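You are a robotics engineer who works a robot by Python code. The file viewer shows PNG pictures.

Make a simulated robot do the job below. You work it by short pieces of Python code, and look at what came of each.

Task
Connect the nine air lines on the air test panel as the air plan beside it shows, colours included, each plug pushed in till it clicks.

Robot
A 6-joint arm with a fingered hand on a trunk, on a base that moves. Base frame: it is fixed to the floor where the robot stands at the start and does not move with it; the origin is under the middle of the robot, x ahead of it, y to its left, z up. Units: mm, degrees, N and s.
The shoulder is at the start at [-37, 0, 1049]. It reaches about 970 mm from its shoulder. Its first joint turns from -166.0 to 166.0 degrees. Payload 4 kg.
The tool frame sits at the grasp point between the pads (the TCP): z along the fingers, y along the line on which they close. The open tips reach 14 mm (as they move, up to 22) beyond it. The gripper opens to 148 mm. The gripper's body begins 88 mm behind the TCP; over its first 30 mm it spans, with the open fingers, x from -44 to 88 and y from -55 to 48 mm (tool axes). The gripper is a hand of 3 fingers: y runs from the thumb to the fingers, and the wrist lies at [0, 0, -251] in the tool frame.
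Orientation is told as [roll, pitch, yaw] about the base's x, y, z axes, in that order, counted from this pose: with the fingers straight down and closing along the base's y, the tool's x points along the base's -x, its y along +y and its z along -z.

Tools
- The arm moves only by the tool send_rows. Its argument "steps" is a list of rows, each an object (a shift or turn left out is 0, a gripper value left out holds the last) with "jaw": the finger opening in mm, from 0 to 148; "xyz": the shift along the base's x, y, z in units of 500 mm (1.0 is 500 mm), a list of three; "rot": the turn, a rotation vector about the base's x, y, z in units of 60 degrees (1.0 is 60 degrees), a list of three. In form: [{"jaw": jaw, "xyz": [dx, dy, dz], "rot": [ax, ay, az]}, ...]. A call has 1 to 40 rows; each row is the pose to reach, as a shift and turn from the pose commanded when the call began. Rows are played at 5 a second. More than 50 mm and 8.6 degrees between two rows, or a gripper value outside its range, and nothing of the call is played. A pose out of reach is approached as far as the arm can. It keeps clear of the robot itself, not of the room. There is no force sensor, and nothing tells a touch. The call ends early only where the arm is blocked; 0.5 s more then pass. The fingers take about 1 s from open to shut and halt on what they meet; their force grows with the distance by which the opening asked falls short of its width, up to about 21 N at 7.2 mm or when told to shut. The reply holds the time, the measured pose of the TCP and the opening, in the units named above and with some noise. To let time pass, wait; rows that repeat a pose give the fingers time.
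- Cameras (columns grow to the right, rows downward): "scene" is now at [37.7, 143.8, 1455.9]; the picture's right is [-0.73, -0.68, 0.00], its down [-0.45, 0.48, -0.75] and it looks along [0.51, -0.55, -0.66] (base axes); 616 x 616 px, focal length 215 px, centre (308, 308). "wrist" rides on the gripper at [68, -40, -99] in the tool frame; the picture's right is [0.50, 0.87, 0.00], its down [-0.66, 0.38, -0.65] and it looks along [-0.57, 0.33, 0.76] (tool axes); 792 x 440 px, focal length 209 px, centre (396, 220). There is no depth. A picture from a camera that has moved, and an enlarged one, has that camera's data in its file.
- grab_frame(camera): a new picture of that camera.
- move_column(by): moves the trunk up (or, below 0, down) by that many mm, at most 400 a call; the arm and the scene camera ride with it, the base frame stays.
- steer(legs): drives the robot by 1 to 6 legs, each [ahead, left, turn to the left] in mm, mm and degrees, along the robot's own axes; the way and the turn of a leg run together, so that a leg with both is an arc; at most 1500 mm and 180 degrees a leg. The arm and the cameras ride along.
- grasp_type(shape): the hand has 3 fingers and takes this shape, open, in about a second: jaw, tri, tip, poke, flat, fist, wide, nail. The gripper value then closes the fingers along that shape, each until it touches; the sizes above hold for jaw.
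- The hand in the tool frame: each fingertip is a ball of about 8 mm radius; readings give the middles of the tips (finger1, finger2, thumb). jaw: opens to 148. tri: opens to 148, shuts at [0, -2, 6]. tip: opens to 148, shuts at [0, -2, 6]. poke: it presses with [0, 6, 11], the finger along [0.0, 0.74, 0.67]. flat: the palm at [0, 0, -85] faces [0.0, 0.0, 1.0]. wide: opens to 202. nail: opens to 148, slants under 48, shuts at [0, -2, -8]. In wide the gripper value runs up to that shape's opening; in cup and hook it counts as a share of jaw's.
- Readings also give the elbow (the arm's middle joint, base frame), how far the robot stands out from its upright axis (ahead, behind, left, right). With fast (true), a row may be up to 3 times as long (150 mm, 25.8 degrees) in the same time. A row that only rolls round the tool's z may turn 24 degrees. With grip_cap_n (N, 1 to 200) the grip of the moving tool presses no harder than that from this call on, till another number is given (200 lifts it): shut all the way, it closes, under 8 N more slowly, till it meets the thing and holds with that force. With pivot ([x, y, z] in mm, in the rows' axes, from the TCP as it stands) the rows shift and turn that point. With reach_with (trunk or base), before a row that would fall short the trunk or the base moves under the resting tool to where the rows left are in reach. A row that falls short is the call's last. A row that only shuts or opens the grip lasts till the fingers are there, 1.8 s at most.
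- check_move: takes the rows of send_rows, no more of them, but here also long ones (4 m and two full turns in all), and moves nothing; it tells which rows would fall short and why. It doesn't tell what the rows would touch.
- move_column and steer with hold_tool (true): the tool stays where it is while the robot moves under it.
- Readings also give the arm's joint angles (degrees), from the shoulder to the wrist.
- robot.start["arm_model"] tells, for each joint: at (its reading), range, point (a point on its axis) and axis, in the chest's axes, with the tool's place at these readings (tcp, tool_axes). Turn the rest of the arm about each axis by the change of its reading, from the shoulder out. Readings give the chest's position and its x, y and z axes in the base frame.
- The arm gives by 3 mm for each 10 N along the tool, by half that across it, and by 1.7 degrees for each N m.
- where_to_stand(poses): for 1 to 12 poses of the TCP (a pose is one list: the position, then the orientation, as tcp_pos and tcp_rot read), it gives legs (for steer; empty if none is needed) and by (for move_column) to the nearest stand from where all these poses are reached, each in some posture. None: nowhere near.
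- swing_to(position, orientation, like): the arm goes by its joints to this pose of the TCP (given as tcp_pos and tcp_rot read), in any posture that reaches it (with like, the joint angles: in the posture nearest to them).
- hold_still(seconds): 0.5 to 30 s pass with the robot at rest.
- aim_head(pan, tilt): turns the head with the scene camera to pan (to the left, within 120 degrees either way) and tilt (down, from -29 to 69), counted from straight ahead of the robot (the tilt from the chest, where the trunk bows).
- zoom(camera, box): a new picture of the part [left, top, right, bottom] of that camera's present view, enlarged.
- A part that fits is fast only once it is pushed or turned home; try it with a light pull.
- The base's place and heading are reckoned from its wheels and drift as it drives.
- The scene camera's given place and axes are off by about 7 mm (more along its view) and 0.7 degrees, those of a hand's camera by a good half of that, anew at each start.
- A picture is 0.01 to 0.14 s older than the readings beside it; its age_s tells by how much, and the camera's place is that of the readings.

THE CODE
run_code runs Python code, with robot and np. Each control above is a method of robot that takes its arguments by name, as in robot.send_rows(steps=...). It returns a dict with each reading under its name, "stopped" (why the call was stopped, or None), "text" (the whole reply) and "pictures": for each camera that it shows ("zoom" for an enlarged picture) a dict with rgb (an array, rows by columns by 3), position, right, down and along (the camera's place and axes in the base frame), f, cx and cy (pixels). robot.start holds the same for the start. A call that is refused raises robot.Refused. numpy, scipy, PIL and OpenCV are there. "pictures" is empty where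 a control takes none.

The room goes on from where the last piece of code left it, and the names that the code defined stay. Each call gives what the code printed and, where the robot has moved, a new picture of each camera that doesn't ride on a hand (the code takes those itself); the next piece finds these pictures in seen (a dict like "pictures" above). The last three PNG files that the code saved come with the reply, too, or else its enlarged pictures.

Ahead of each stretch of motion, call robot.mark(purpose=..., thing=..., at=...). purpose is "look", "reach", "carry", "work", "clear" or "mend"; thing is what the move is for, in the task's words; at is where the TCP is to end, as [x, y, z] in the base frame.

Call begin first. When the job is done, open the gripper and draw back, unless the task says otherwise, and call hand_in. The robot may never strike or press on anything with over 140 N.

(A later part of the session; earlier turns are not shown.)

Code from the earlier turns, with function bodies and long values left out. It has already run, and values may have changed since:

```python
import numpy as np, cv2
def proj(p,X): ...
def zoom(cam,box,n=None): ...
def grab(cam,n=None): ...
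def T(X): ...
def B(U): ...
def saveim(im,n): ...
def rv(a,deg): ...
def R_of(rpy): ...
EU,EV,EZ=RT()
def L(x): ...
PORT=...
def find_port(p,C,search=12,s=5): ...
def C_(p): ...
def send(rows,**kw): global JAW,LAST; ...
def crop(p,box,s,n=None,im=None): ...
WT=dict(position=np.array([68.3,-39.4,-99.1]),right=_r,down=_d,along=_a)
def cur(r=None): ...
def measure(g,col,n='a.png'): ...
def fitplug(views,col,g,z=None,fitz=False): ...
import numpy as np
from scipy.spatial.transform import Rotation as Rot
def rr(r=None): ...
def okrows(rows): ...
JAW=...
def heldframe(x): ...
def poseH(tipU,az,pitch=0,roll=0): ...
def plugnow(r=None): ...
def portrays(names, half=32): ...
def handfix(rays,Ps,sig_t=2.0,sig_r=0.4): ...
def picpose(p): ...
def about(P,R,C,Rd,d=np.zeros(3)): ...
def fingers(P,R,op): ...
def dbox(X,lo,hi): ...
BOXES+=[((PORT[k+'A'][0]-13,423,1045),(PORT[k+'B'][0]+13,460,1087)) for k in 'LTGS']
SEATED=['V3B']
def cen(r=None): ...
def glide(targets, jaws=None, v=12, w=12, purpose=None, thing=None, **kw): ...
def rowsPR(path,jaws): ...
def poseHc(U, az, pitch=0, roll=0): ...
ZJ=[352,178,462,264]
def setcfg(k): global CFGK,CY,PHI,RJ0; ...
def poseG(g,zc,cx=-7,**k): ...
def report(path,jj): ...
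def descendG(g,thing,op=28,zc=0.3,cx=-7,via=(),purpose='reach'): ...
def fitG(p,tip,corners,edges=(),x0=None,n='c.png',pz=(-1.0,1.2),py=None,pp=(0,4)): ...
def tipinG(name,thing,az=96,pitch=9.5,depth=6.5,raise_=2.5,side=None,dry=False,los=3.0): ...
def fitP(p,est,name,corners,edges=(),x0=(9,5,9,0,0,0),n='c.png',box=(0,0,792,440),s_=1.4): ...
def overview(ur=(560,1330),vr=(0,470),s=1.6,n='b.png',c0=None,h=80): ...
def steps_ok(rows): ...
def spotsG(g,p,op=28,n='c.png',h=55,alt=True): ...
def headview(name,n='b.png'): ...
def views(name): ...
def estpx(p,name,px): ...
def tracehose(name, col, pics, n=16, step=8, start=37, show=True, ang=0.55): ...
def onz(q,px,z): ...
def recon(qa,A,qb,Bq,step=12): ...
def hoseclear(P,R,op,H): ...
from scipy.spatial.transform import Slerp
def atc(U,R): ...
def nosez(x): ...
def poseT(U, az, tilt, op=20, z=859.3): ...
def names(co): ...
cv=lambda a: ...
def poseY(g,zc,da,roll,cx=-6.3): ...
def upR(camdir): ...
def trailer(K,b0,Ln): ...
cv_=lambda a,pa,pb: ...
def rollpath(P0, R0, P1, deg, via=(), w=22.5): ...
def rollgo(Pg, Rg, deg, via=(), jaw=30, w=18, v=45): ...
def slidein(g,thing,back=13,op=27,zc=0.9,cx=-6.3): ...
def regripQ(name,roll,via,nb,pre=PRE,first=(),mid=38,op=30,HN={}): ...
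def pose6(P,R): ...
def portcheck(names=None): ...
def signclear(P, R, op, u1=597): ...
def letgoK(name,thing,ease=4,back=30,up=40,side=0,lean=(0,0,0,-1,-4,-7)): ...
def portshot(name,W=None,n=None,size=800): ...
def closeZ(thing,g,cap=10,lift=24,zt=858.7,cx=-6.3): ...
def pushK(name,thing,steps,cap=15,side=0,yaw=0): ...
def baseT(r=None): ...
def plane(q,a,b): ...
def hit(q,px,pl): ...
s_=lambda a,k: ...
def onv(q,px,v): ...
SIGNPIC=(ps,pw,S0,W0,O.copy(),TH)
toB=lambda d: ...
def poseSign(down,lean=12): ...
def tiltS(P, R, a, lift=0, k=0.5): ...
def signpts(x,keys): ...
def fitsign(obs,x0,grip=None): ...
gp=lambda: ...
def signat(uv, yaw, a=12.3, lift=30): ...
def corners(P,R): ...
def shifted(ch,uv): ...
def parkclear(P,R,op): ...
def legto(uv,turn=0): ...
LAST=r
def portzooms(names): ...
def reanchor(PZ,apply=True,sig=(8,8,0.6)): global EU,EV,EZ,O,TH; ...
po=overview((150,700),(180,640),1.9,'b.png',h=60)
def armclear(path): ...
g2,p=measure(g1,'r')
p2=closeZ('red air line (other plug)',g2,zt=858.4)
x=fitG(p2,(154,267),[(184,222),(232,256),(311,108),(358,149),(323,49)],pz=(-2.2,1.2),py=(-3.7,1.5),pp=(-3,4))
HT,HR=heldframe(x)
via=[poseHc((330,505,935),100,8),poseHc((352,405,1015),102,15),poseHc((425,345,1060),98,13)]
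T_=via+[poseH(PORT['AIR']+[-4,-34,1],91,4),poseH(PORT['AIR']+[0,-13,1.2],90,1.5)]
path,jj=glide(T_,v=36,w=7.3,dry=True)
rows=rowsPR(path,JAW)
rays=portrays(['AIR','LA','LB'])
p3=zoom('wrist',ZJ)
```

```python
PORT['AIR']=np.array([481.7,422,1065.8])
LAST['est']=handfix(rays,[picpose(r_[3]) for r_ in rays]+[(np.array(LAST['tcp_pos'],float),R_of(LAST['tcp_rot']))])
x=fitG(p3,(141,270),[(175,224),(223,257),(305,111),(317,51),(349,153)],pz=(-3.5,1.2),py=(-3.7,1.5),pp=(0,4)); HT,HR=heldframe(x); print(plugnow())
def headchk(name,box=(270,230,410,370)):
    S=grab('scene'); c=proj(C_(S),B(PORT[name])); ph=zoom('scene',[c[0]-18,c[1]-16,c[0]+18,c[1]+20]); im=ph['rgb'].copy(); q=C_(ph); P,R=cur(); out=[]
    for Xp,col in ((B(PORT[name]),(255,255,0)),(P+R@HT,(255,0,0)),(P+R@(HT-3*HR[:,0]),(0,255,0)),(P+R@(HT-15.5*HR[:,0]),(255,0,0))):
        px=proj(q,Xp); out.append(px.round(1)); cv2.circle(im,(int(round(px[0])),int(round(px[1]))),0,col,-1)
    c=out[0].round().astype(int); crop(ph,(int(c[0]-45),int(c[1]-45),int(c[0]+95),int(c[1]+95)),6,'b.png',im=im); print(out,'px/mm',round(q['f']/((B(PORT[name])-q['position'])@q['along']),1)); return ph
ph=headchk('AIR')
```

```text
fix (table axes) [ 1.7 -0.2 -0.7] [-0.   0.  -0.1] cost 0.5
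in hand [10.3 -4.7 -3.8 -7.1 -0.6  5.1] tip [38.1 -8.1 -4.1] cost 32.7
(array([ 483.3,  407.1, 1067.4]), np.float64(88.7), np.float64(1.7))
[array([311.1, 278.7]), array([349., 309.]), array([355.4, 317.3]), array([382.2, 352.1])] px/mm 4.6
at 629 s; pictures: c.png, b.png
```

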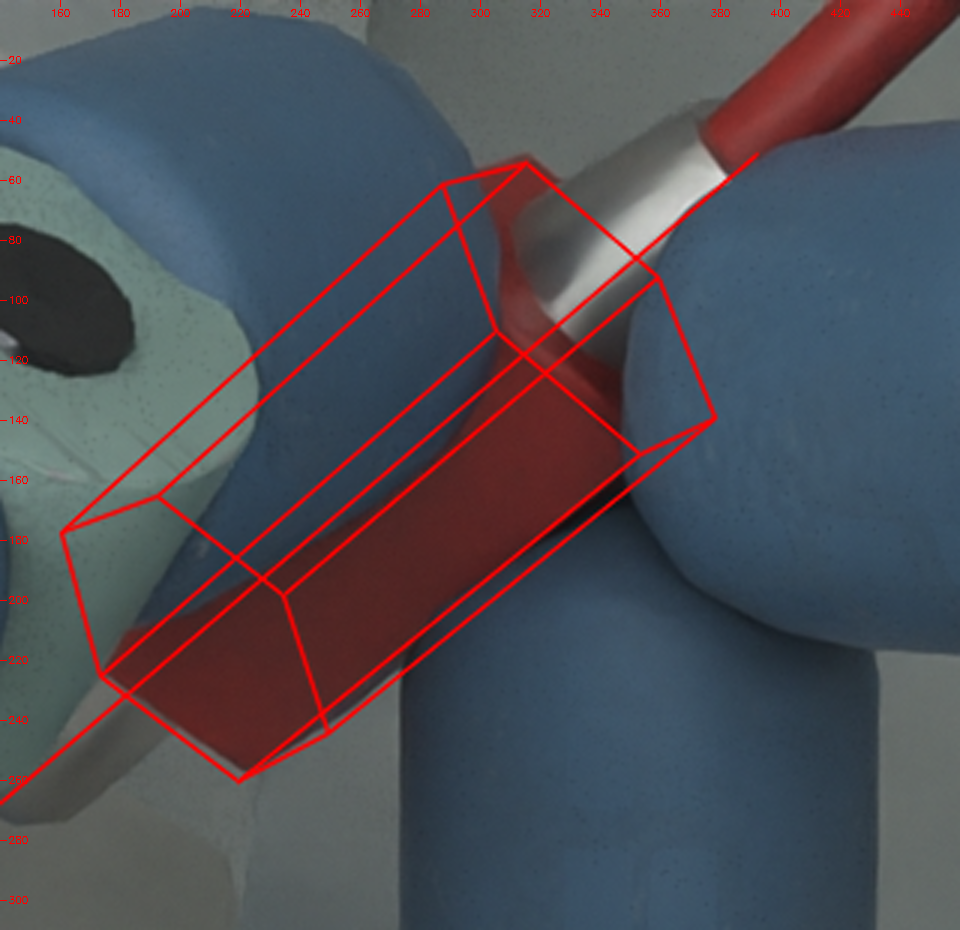

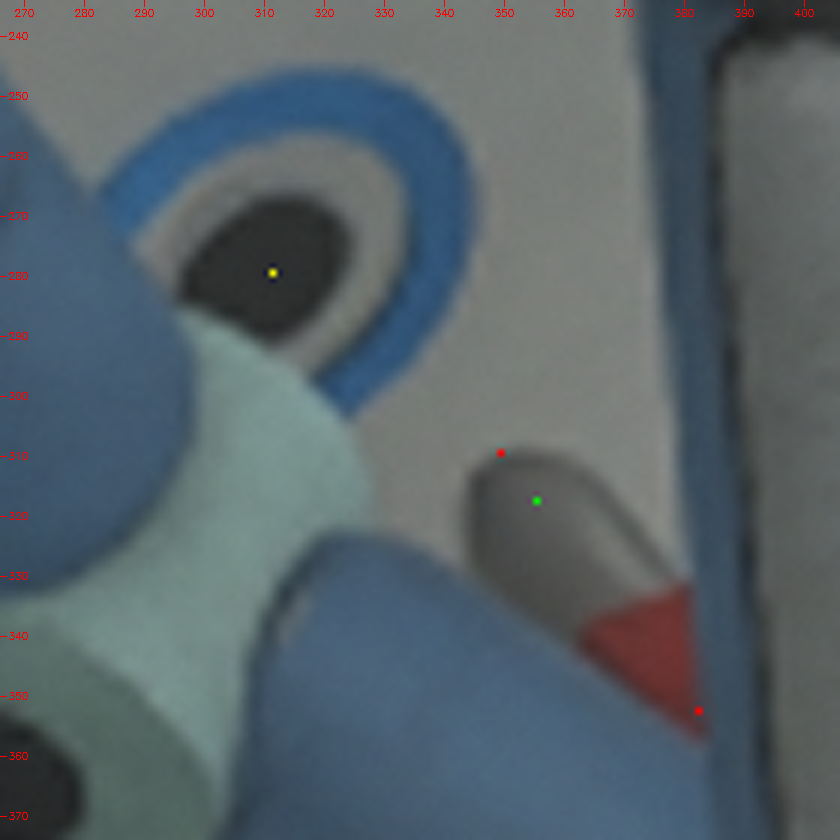

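```python
x=fitG(p3,(141,270),[(175,224),(223,257),(305,111),(317,51),(349,153)],pz=(-4.4,0.4),py=(-3.7,1.5),pp=(0,4)); HT,HR=heldframe(x)
tipinG('AIR','red air line (other plug)',az=90.5,pitch=3,depth=6.5,raise_=0.8)
pw=views('AIR')
```

```text
in hand [10.7 -4.4 -4.4 -7.2 -0.3  5.1] tip [38.5 -7.9 -4.5] cost 32.7
sight [-0.3  0.7 -0.7] (np.float64(6.0), np.float64(2.2), np.float64(5.8)) from [  1.4 -14.5   1.2]
stop None t 631.0 cen [ 478.5  390.9 1070.6] op 15.5 q [3, 26, 0, 89, 1, 57, -109]
('r', array([ 8.5,  9.4, 15. ]), 'z', array([3.3, 5.1, 5.5]), 'op', 15.5) (array([ 481.3,  430.4, 1067.8]), np.float64(90.5), np.float64(3.3))
at 631 s; pictures: scene, c.png, a.png, b.png
```

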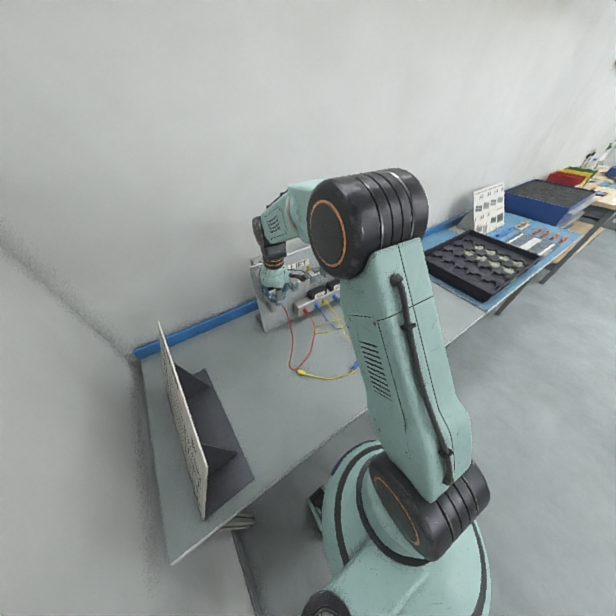

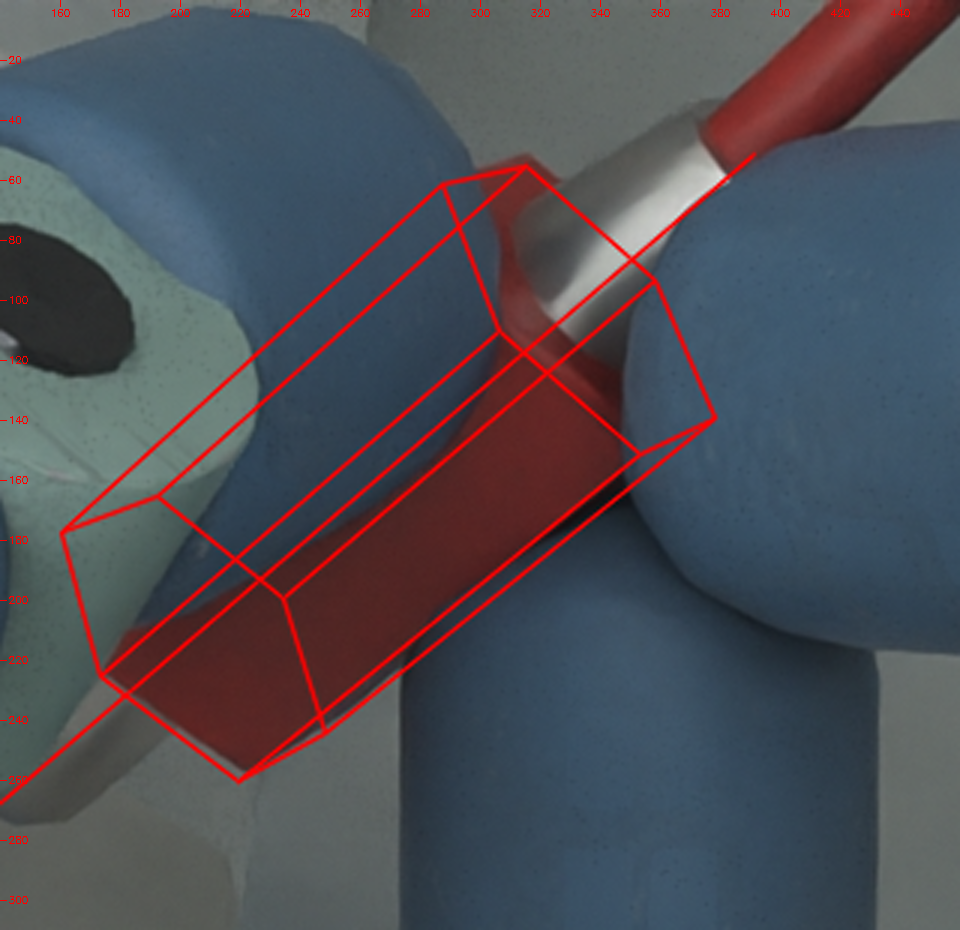

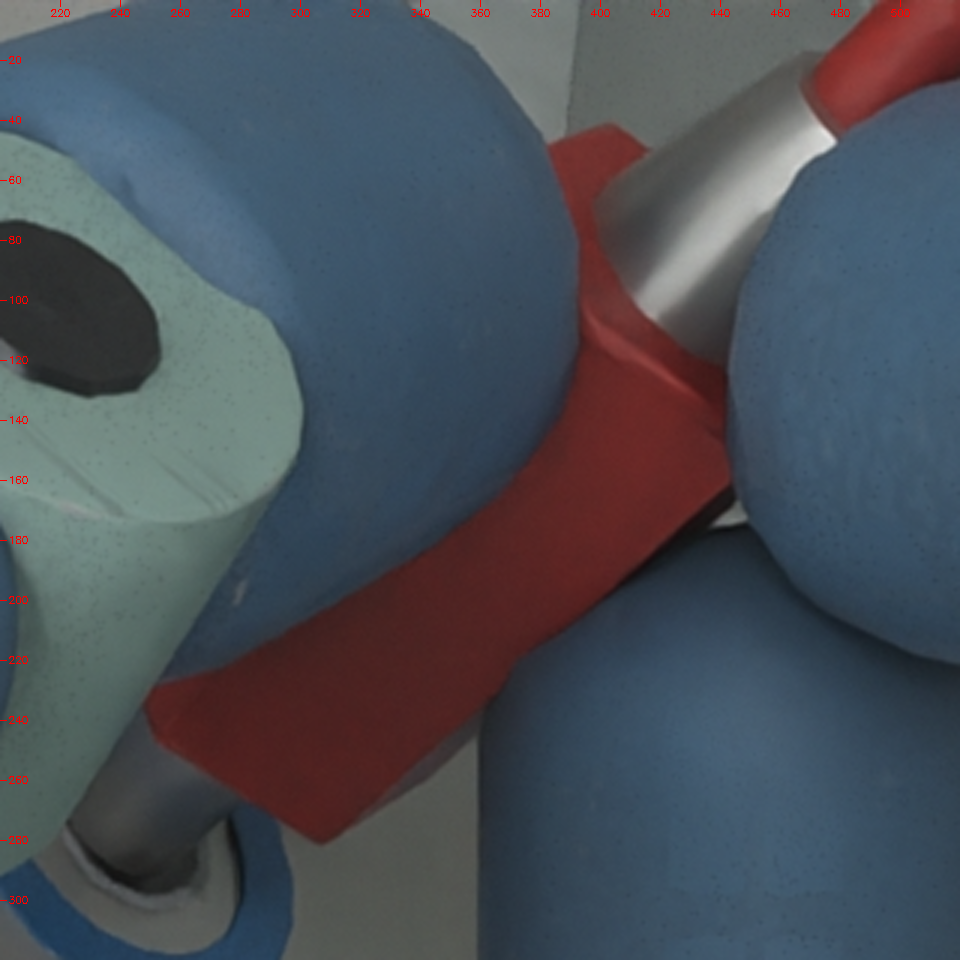

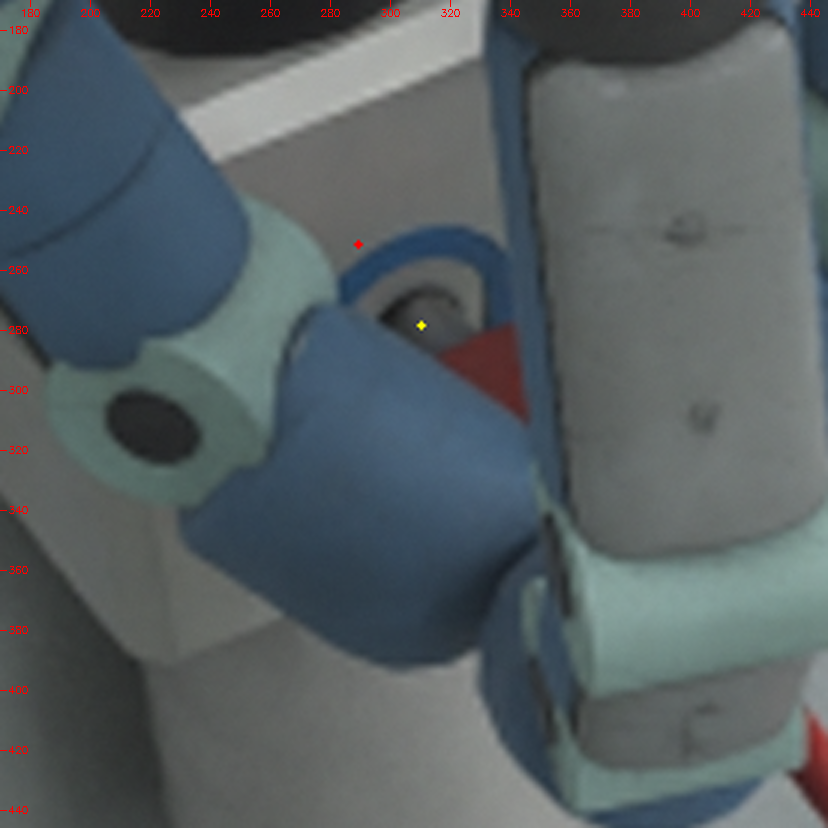

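```python
est=estpx(pw,'AIR',(240,271))
xp=fitP(pw,est,'AIR',[(253,247),(307,281),(394,113),(443,158),(403,41)],box=(180,0,540,340),s_=2.5,x0=(8,0,2,0,0,0))
q=C_(po); print([onv(q,a,423.5).round(0) for a in ((299,55),(362,37),(366,85),(304,108))],'knob base',[onz(q,a,1092).round(0) for a in ((293,30),(338,22),(318,42))])
print('knob top',[onv(C_(SIGNPIC[0]),s_(a,1.7),440).round(0) for a in ((593,170),(632,166))])
P,R=cur(); Cb=B(cen())
for a,f in ((0,0),(4,4),(6,8),(8,8),(10,8),(12,8)):
    P1,R1=about(P,R,Cb,rv(EU,a),EV*f+EZ*1); F=fingers(P1,R1,15)
    print(a,f,[(dbox(F[...,:3],*b)-F[...,3]).min(1).round(1) for b in (BOXES[-2],BOXES[-1],BOXES[5])],round(min(dbox(T(P1-R1[:,2]*s),*BOXES[5]) for s in (90,110,130))-50))
```

```text
fix (table axes) [ 0.8 -0.6 -1. ] [ 0.  0. -0.] cost 0.3
gap,yaw,pitch,roll,du,dz [ 9.9  4.1  0.   2.2 -0.1 -0.2] depth 5.6 cost 9.4 sd [0.4 0.6 0.8]
[array([ 460.,  424., 1091.]), array([ 506.,  424., 1085.]), array([ 504.,  424., 1042.]), array([ 456.,  424., 1045.])] knob base [array([ 467.,  448., 1092.]), array([ 496.,  439., 1092.]), array([ 476.,  427., 1092.])]
knob top [array([ 472.,  440., 1130.]), array([ 501.,  440., 1122.])]
0 0 [array([39.6, -0.1, 16.7]), array([45.1,  2.9, 19.6]), array([75.6, 24.6, 48.2])] 25
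4 4 [array([35.3, -2.2, 14.1]), array([41.8,  1.2, 16.8]), array([71.3, 24. , 47.4])] 27
6 8 [array([31.1, -4.7, 10.6]), array([38.5, -0.7, 13.7]), array([67.1, 21.8, 45.1])] 27
8 8 [array([31. , -3.6, 11.1]), array([38.7, -0.5, 14.1]), array([67. , 23.5, 46.7])] 30
10 8 [array([30.8, -2.5, 11.6]), array([38.8, -0.2, 14.6]), array([66.8, 25.4, 47.5])] 33
12 8 [array([30.5, -1.8, 12.1]), array([38.9,  0.1, 15. ]), array([66.5, 27.2, 48. ])] 36
at 631 s; pictures: c.png
```

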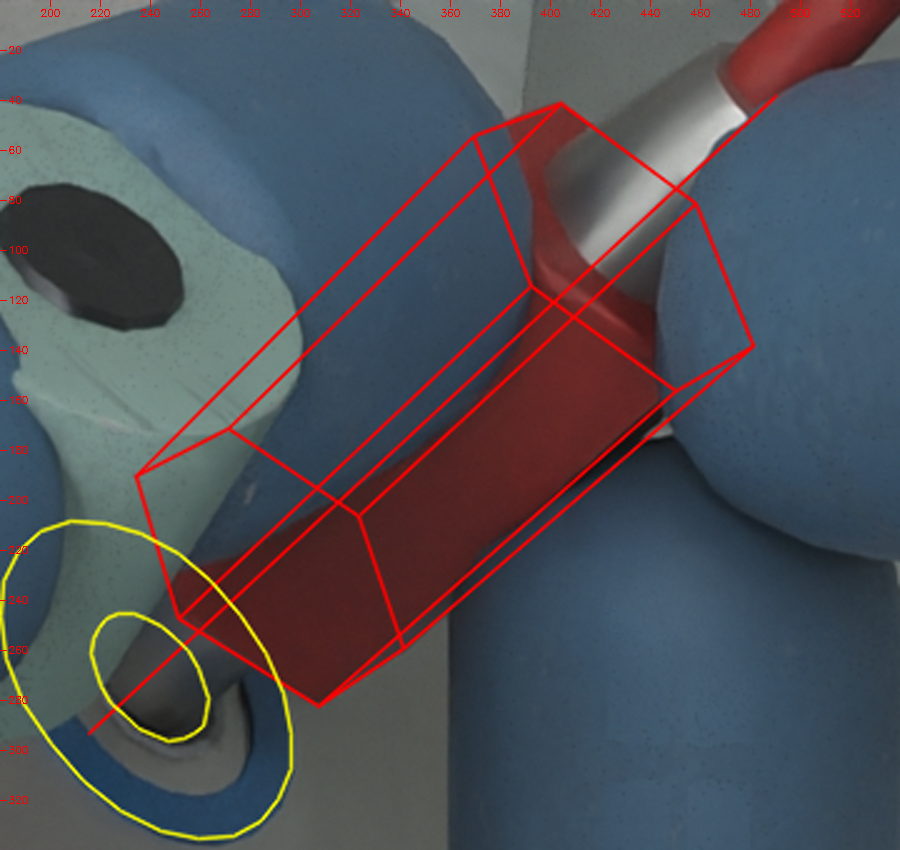

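```python
pushK('AIR','red plug in AIR',[(3,2.5,0.4),(6,6,1),(8,10.5,1.6),(9,15,2),(9,18,2)],cap=15,side=-1.3)
pw=views('AIR')
```

```text
stop None t 632.5 cen [ 475.4  402.3 1073. ] op 15.4 q [3, 22, 0, 94, 2, 46, -110]
('r', array([10.5,  6.7, 14.3]), 'z', array([4.9, 0.8, 4.3]), 'op', 15.4) [-3.1 11.4  2.4]
at 633 s; pictures: scene, a.png, b.png
```

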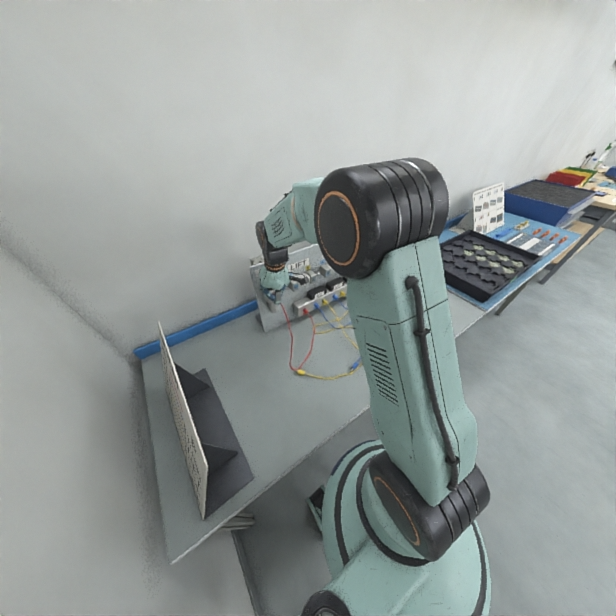

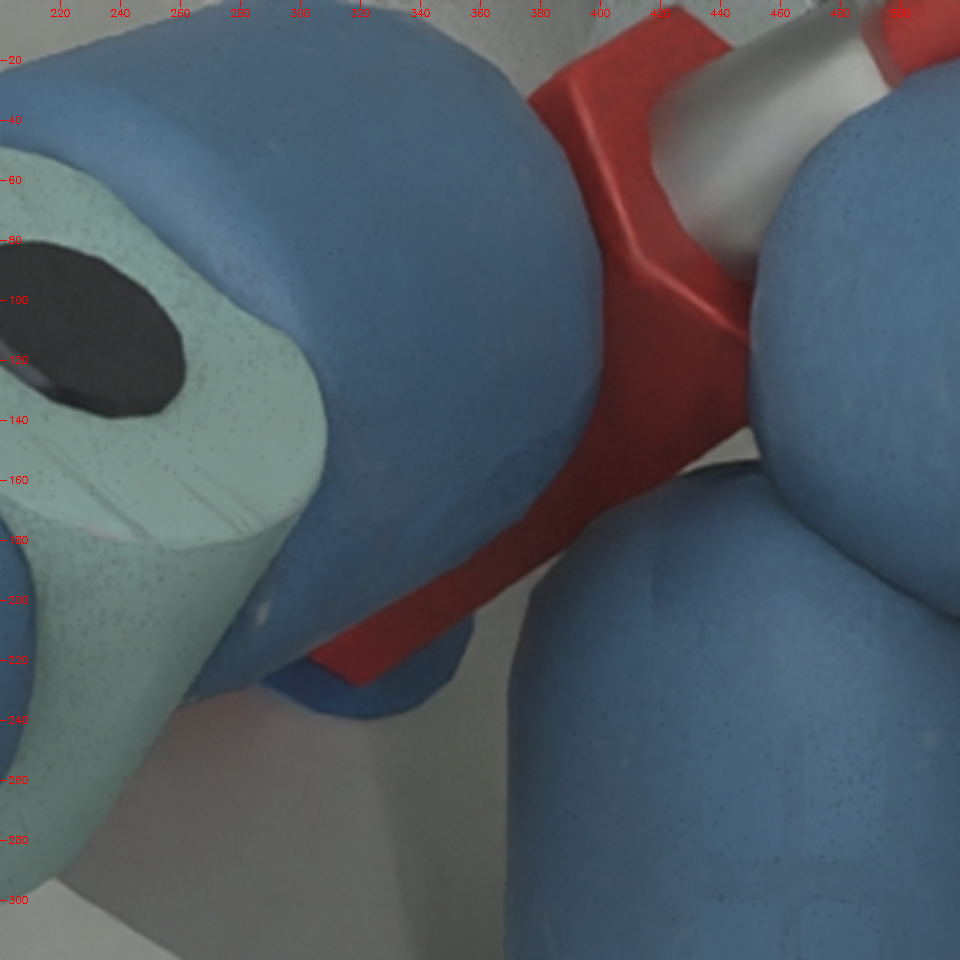

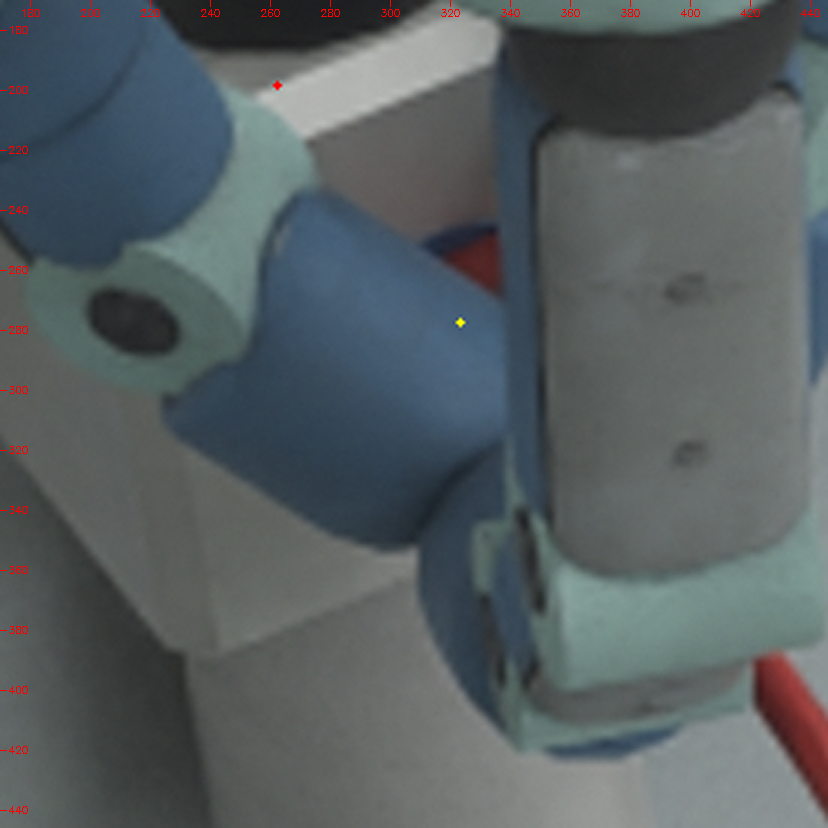

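```python
pushK('AIR','red plug in AIR',[(0.3,2,0),(0.5,3.5,0)],cap=15)
pw=zoom('wrist',[335,180,445,255]); crop(pw,(240,130,420,280),5,'a.png')
```

```text
stop None t 634.3 cen [ 476.1  404.1 1073.5] op 14.3 q [3, 23, 0, 94, 2, 46, -110]
('r', array([11.9,  7.2, 11.7]), 'z', array([5.2, 0.6, 4.3]), 'op', 14.3) [0.7 1.8 0.5]
at 634 s; pictures: scene, a.png
```

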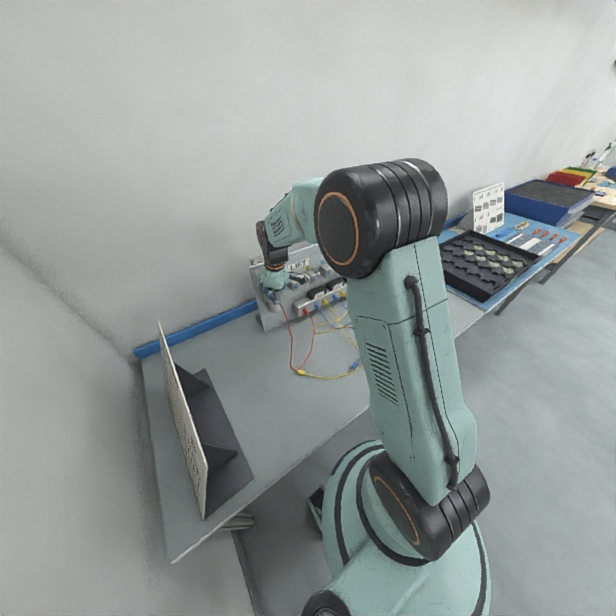

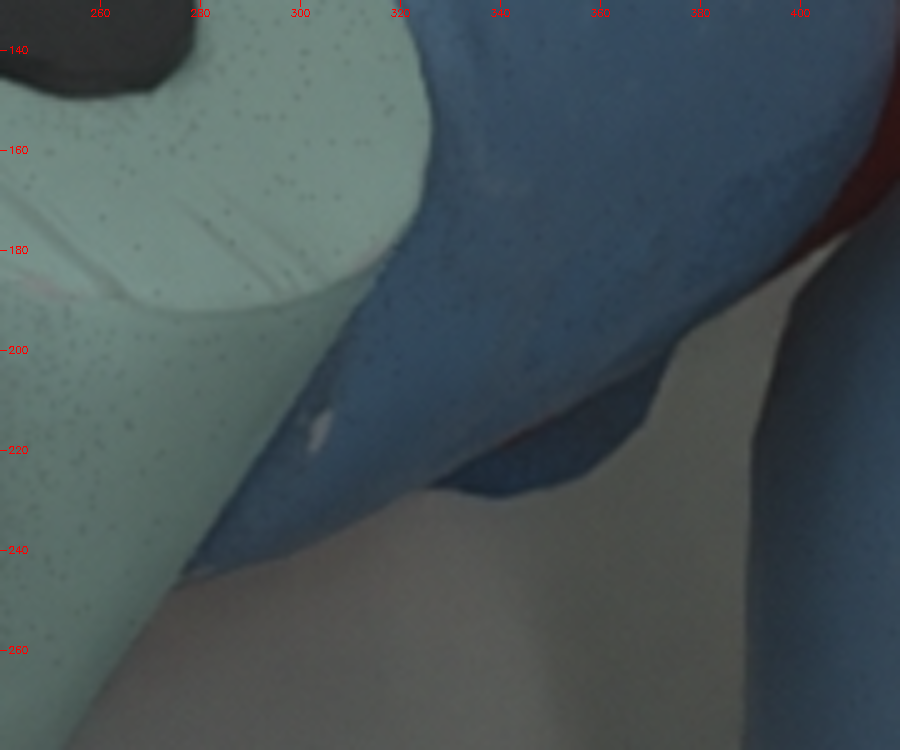

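```python
letgoK('AIR','red plug in AIR',ease=6,back=32,up=38,side=4)
SEATED.append('AIR') if isinstance(SEATED,list) else SEATED.add('AIR')
W1=grab('wrist'); portshot('AIR',W1,'a.png',600)
po=overview((330,1000),(40,470),1.7,'b.png',h=70)
saveim(cv2.resize(W1['rgb'],None,fx=1.6,fy=1.6,interpolation=cv2.INTER_CUBIC),'c.png')
```

```text
[np.float64(-0.3), np.float64(-2.5), np.float64(-1.6), np.float64(2.6), np.float64(11.9), np.float64(22.3)] [-18, -18, -16, -8, -12, -10]
stop None t 636.1 cen [ 480.1  375.2 1110.8] op 32.5 q [3, 19, 0, 92, 1, 57, -110]
at 636 s; pictures: scene, a.png, b.png, c.png
```

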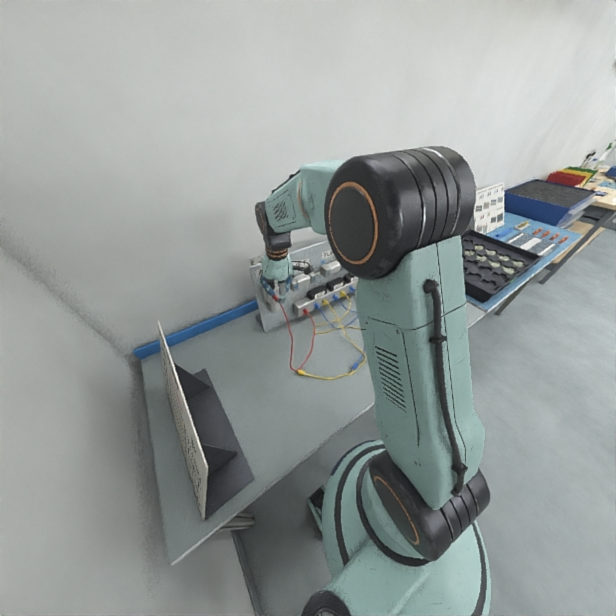

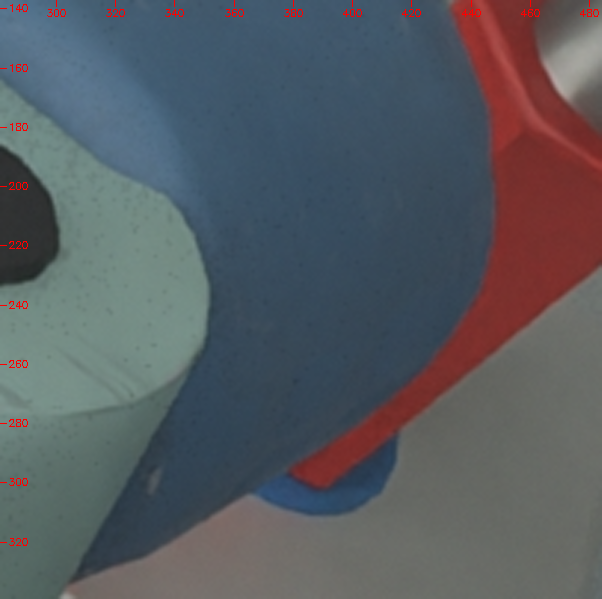

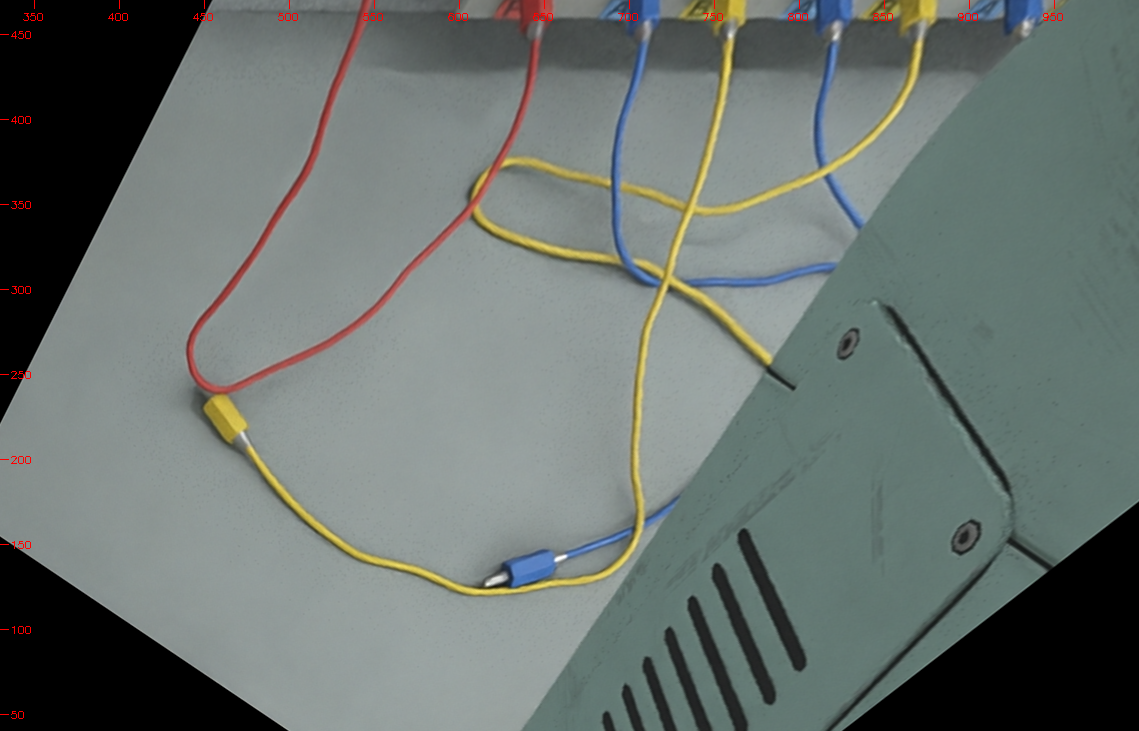

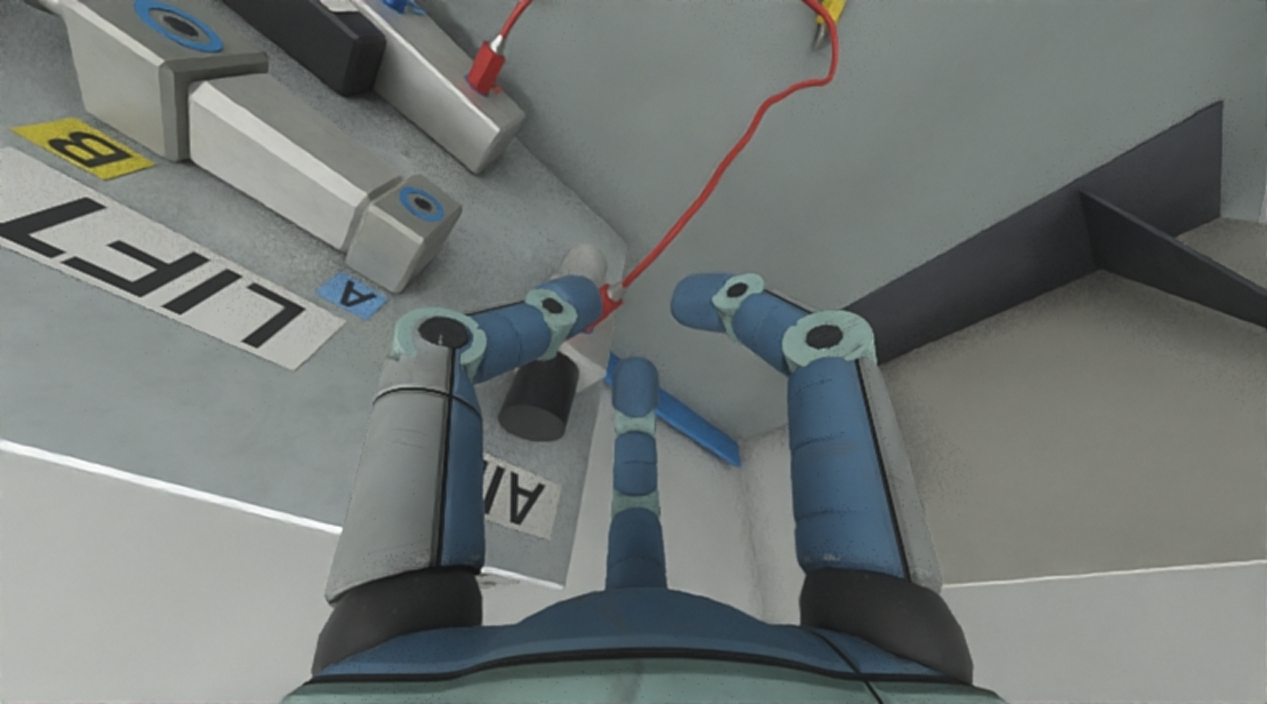

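```python
S=grab('scene'); c=proj(C_(S),B([475,250,870])); ph=zoom('scene',[c[0]-26,c[1]-26,c[0]+26,c[1]+26]); crop(ph,(0,0,616,616),1.5,'a.png')
xg,e=fitplug([C_(ph)],'y',(462,223,125)); print(xg,e)
pw=zoom('wrist',[420,0,560,78]); crop(pw,(0,0,792,440),1.4,'b.png')
```

```text
[461.1 221.3 126.2 857.5] 0.31
at 636 s; pictures: a.png, b.png
```

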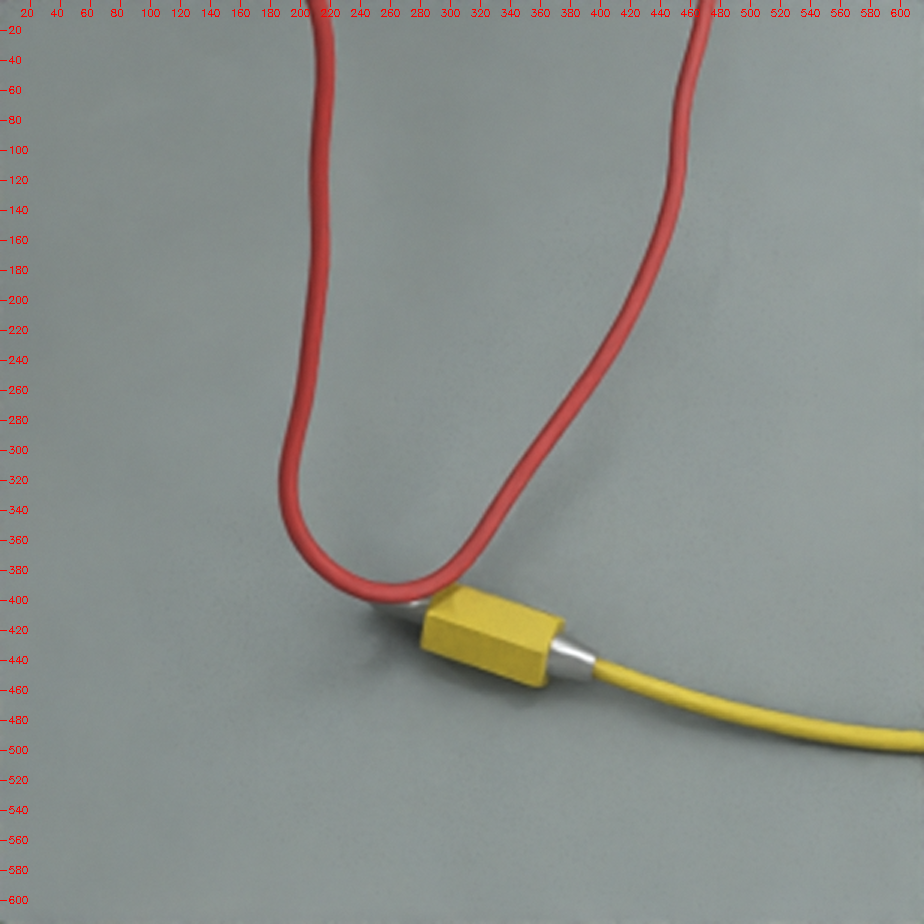

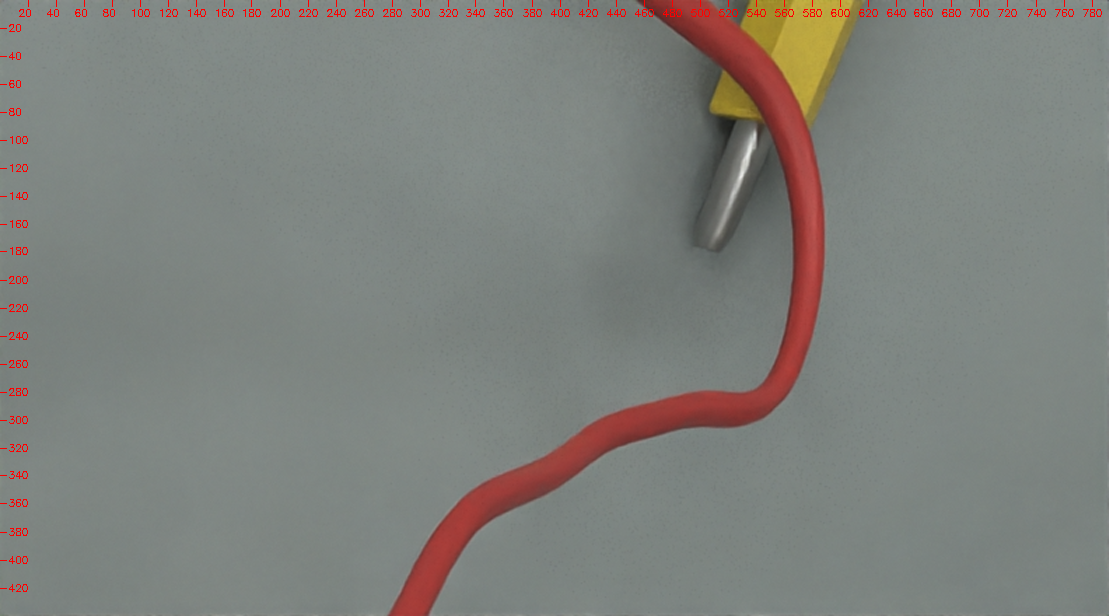

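```python
S=grab('scene'); c=proj(C_(S),B([520,330,930])); ps2=zoom('scene',[c[0]-60,c[1]-60,c[0]+60,c[1]+60]); pw2=zoom('wrist',[270,0,630,200])
HRed=tracehose('AIR','r',[C_(ps2),C_(pw2)],n=36,step=8); print(HRed[::3].round(0))
setcfg('B'); g=xg[:3]; Pg,Rg=poseG(g,46,-6.3); R0=cur()[1]; sl=Slerp([0,1],Rot.from_matrix([R0,Rg]))
T_=[(B([482,310,1108]),sl(0.3).as_matrix()),(B([474,238,1050]),sl(0.7).as_matrix()),(B([466,212,965]),sl(0.95).as_matrix()),(Pg,Rg)]
path,jj=glide(T_,[32,31,30,30],v=40,w=7.5,dry=True); report(path,jj); rows=rowsPR(path,jj); print(okrows(rows),steps_ok(rows))
print([hoseclear(P,R,j,{'r':HRed})['r'] for (P,R),j in zip(path,jj)],hoseclear(*poseG(g,0.9,-6.3),27,{'r':HRed}))
```

```text
[[ 482.  385. 1066.]
 [ 481.  362. 1058.]
 [ 479.  343. 1044.]
 [ 478.  327. 1027.]
 [ 475.  314. 1007.]
 [ 473.  302.  986.]
 [ 468.  287.  969.]
 [ 461.  278.  948.]
 [ 452.  267.  929.]
 [ 441.  259.  909.]
 [ 432.  246.  891.]
 [ 442.  235.  872.]
 [ 464.  234.  867.]]
9 rows {'panel': 35.4, 'cam': 143.7, 'seated': 41.3, 'table': 45.2} q [   2.    8.   96.    1.   22. -138.] [   5.   24.  129.    2.   56. -114.] end [   2.   24.  128.    1.   22. -138.]
True True
[(39, 135, 154), (48, 132, 167), (60, 126, 172), (64, 113, 169), (62, 98, 157), (50, 80, 143), (42, 61, 126), (27, 44, 109), (19, 33, 102)] {'r': (4, 12, 94)}
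at 636 s; pictures: scene, a.png, b.png
```

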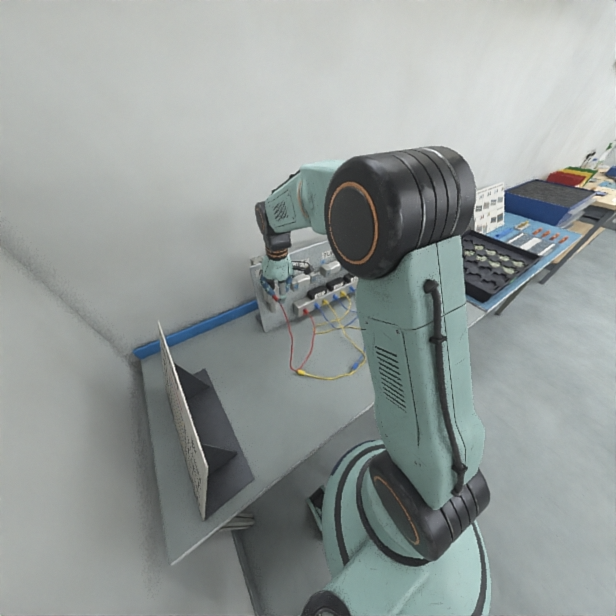

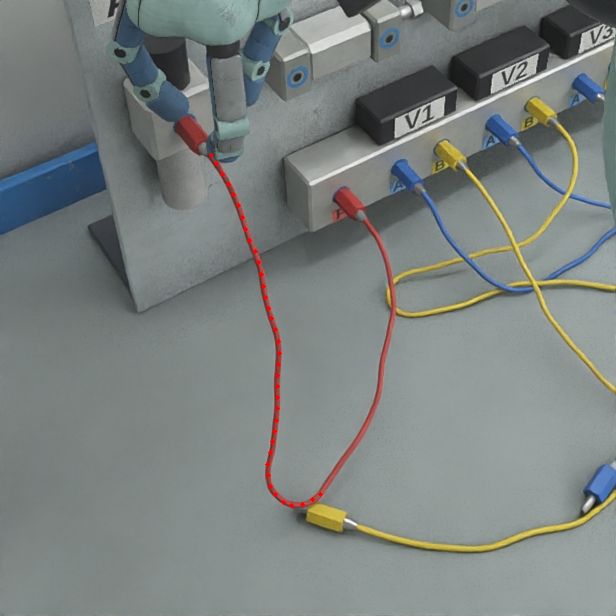

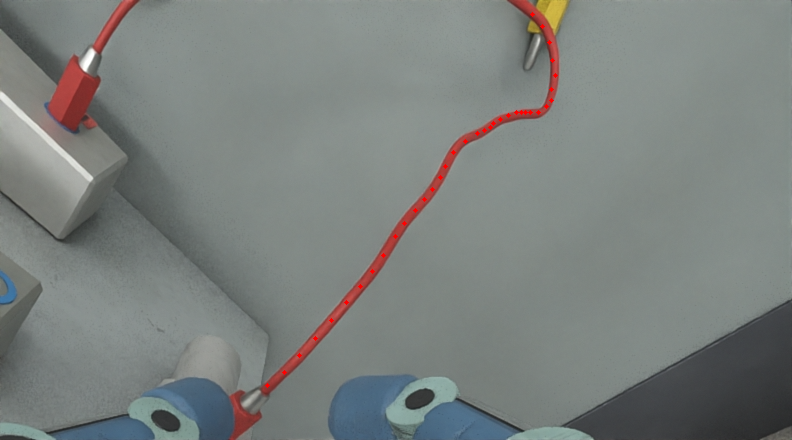

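```python
COL='y'; robot.mark(purpose='reach',thing='yellow air line from V1 B',at=L(poseG(g,1,-6.3)[0])); send(rows)
g1,p=measure(g,'y'); spotsG(g1,p,27)
W1=grab('wrist'); saveim(cv2.resize(W1['rgb'],None,fx=1.6,fy=1.6,interpolation=cv2.INTER_CUBIC),'b.png')
```

```text
stop None t 638.2 cen [461.6 213.  901.8] op 30.3 q [2, 24, 0, 128, 0, 22, -137]
plug [460.1 220.5 129.5 857.5] 0.63
at 638 s; pictures: scene, a.png, c.png, b.png
```

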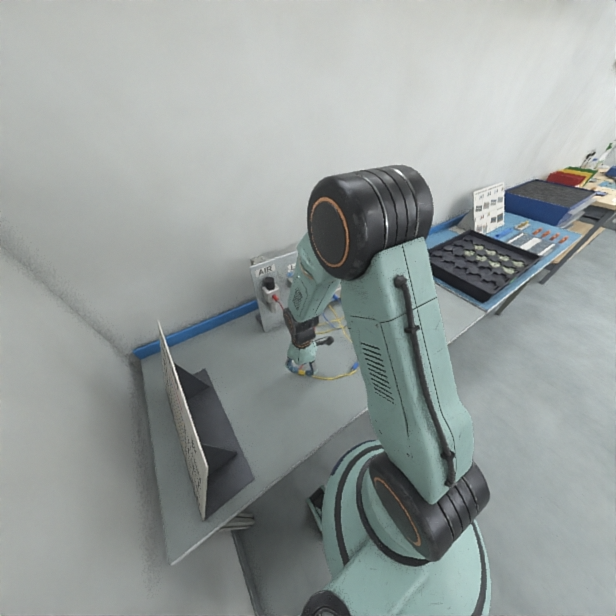

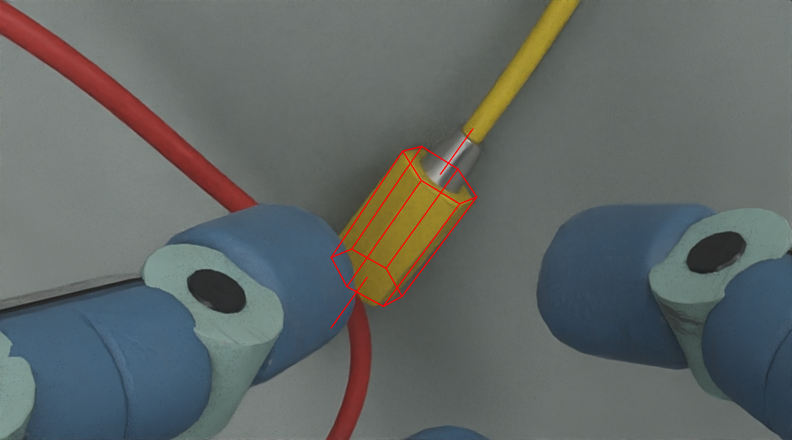

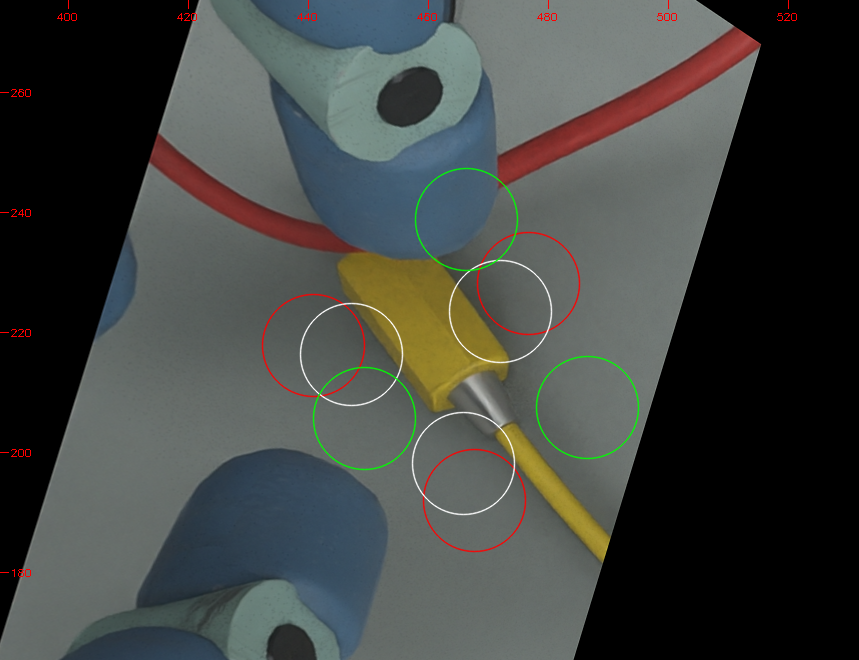

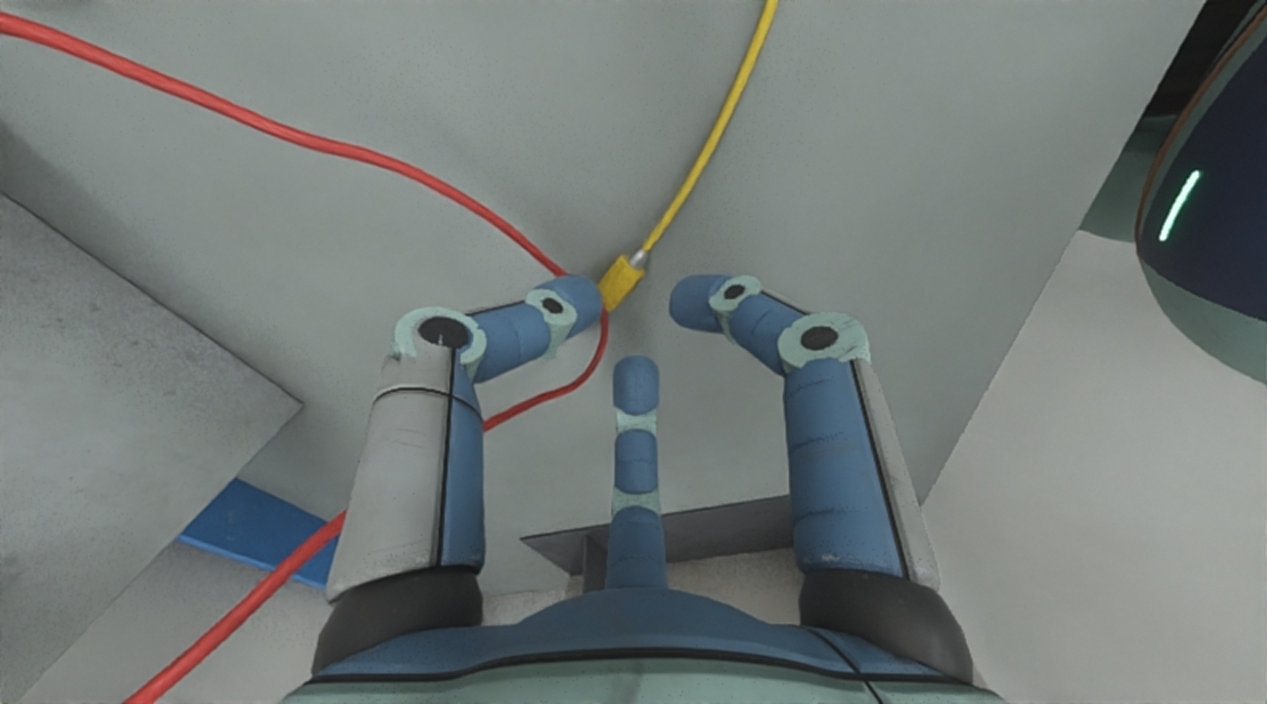

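```python
g1=np.array([460.1,220.6,127.]); descendG(g1,'yellow air line from V1 B',op=27,zc=0.9,cx=-6.3)
g2,p=measure(g1,'y')
```

```text
4 rows {'panel': 163.9, 'cam': 217.8, 'seated': 99.0, 'table': 0.1} q [   2.   26.  128.    0.   16. -139.] [   2.   31.  129.    1.   21. -138.] end [   2.   31.  128.    1.   16. -139.]
stop None t 639.4 cen [462.5 214.5 860.7] op 26.4 q [2, 31, 0, 128, 0, 16, -138]
('r', array([19.8, 21.6, 21.3]), 'z', array([6. , 6.2, 5.6]), 'op', 26.4) [859.7 859.4 860.1]
plug [458.7 221.7 127.8 857.5] 0.13
at 639 s; pictures: scene, a.png
```

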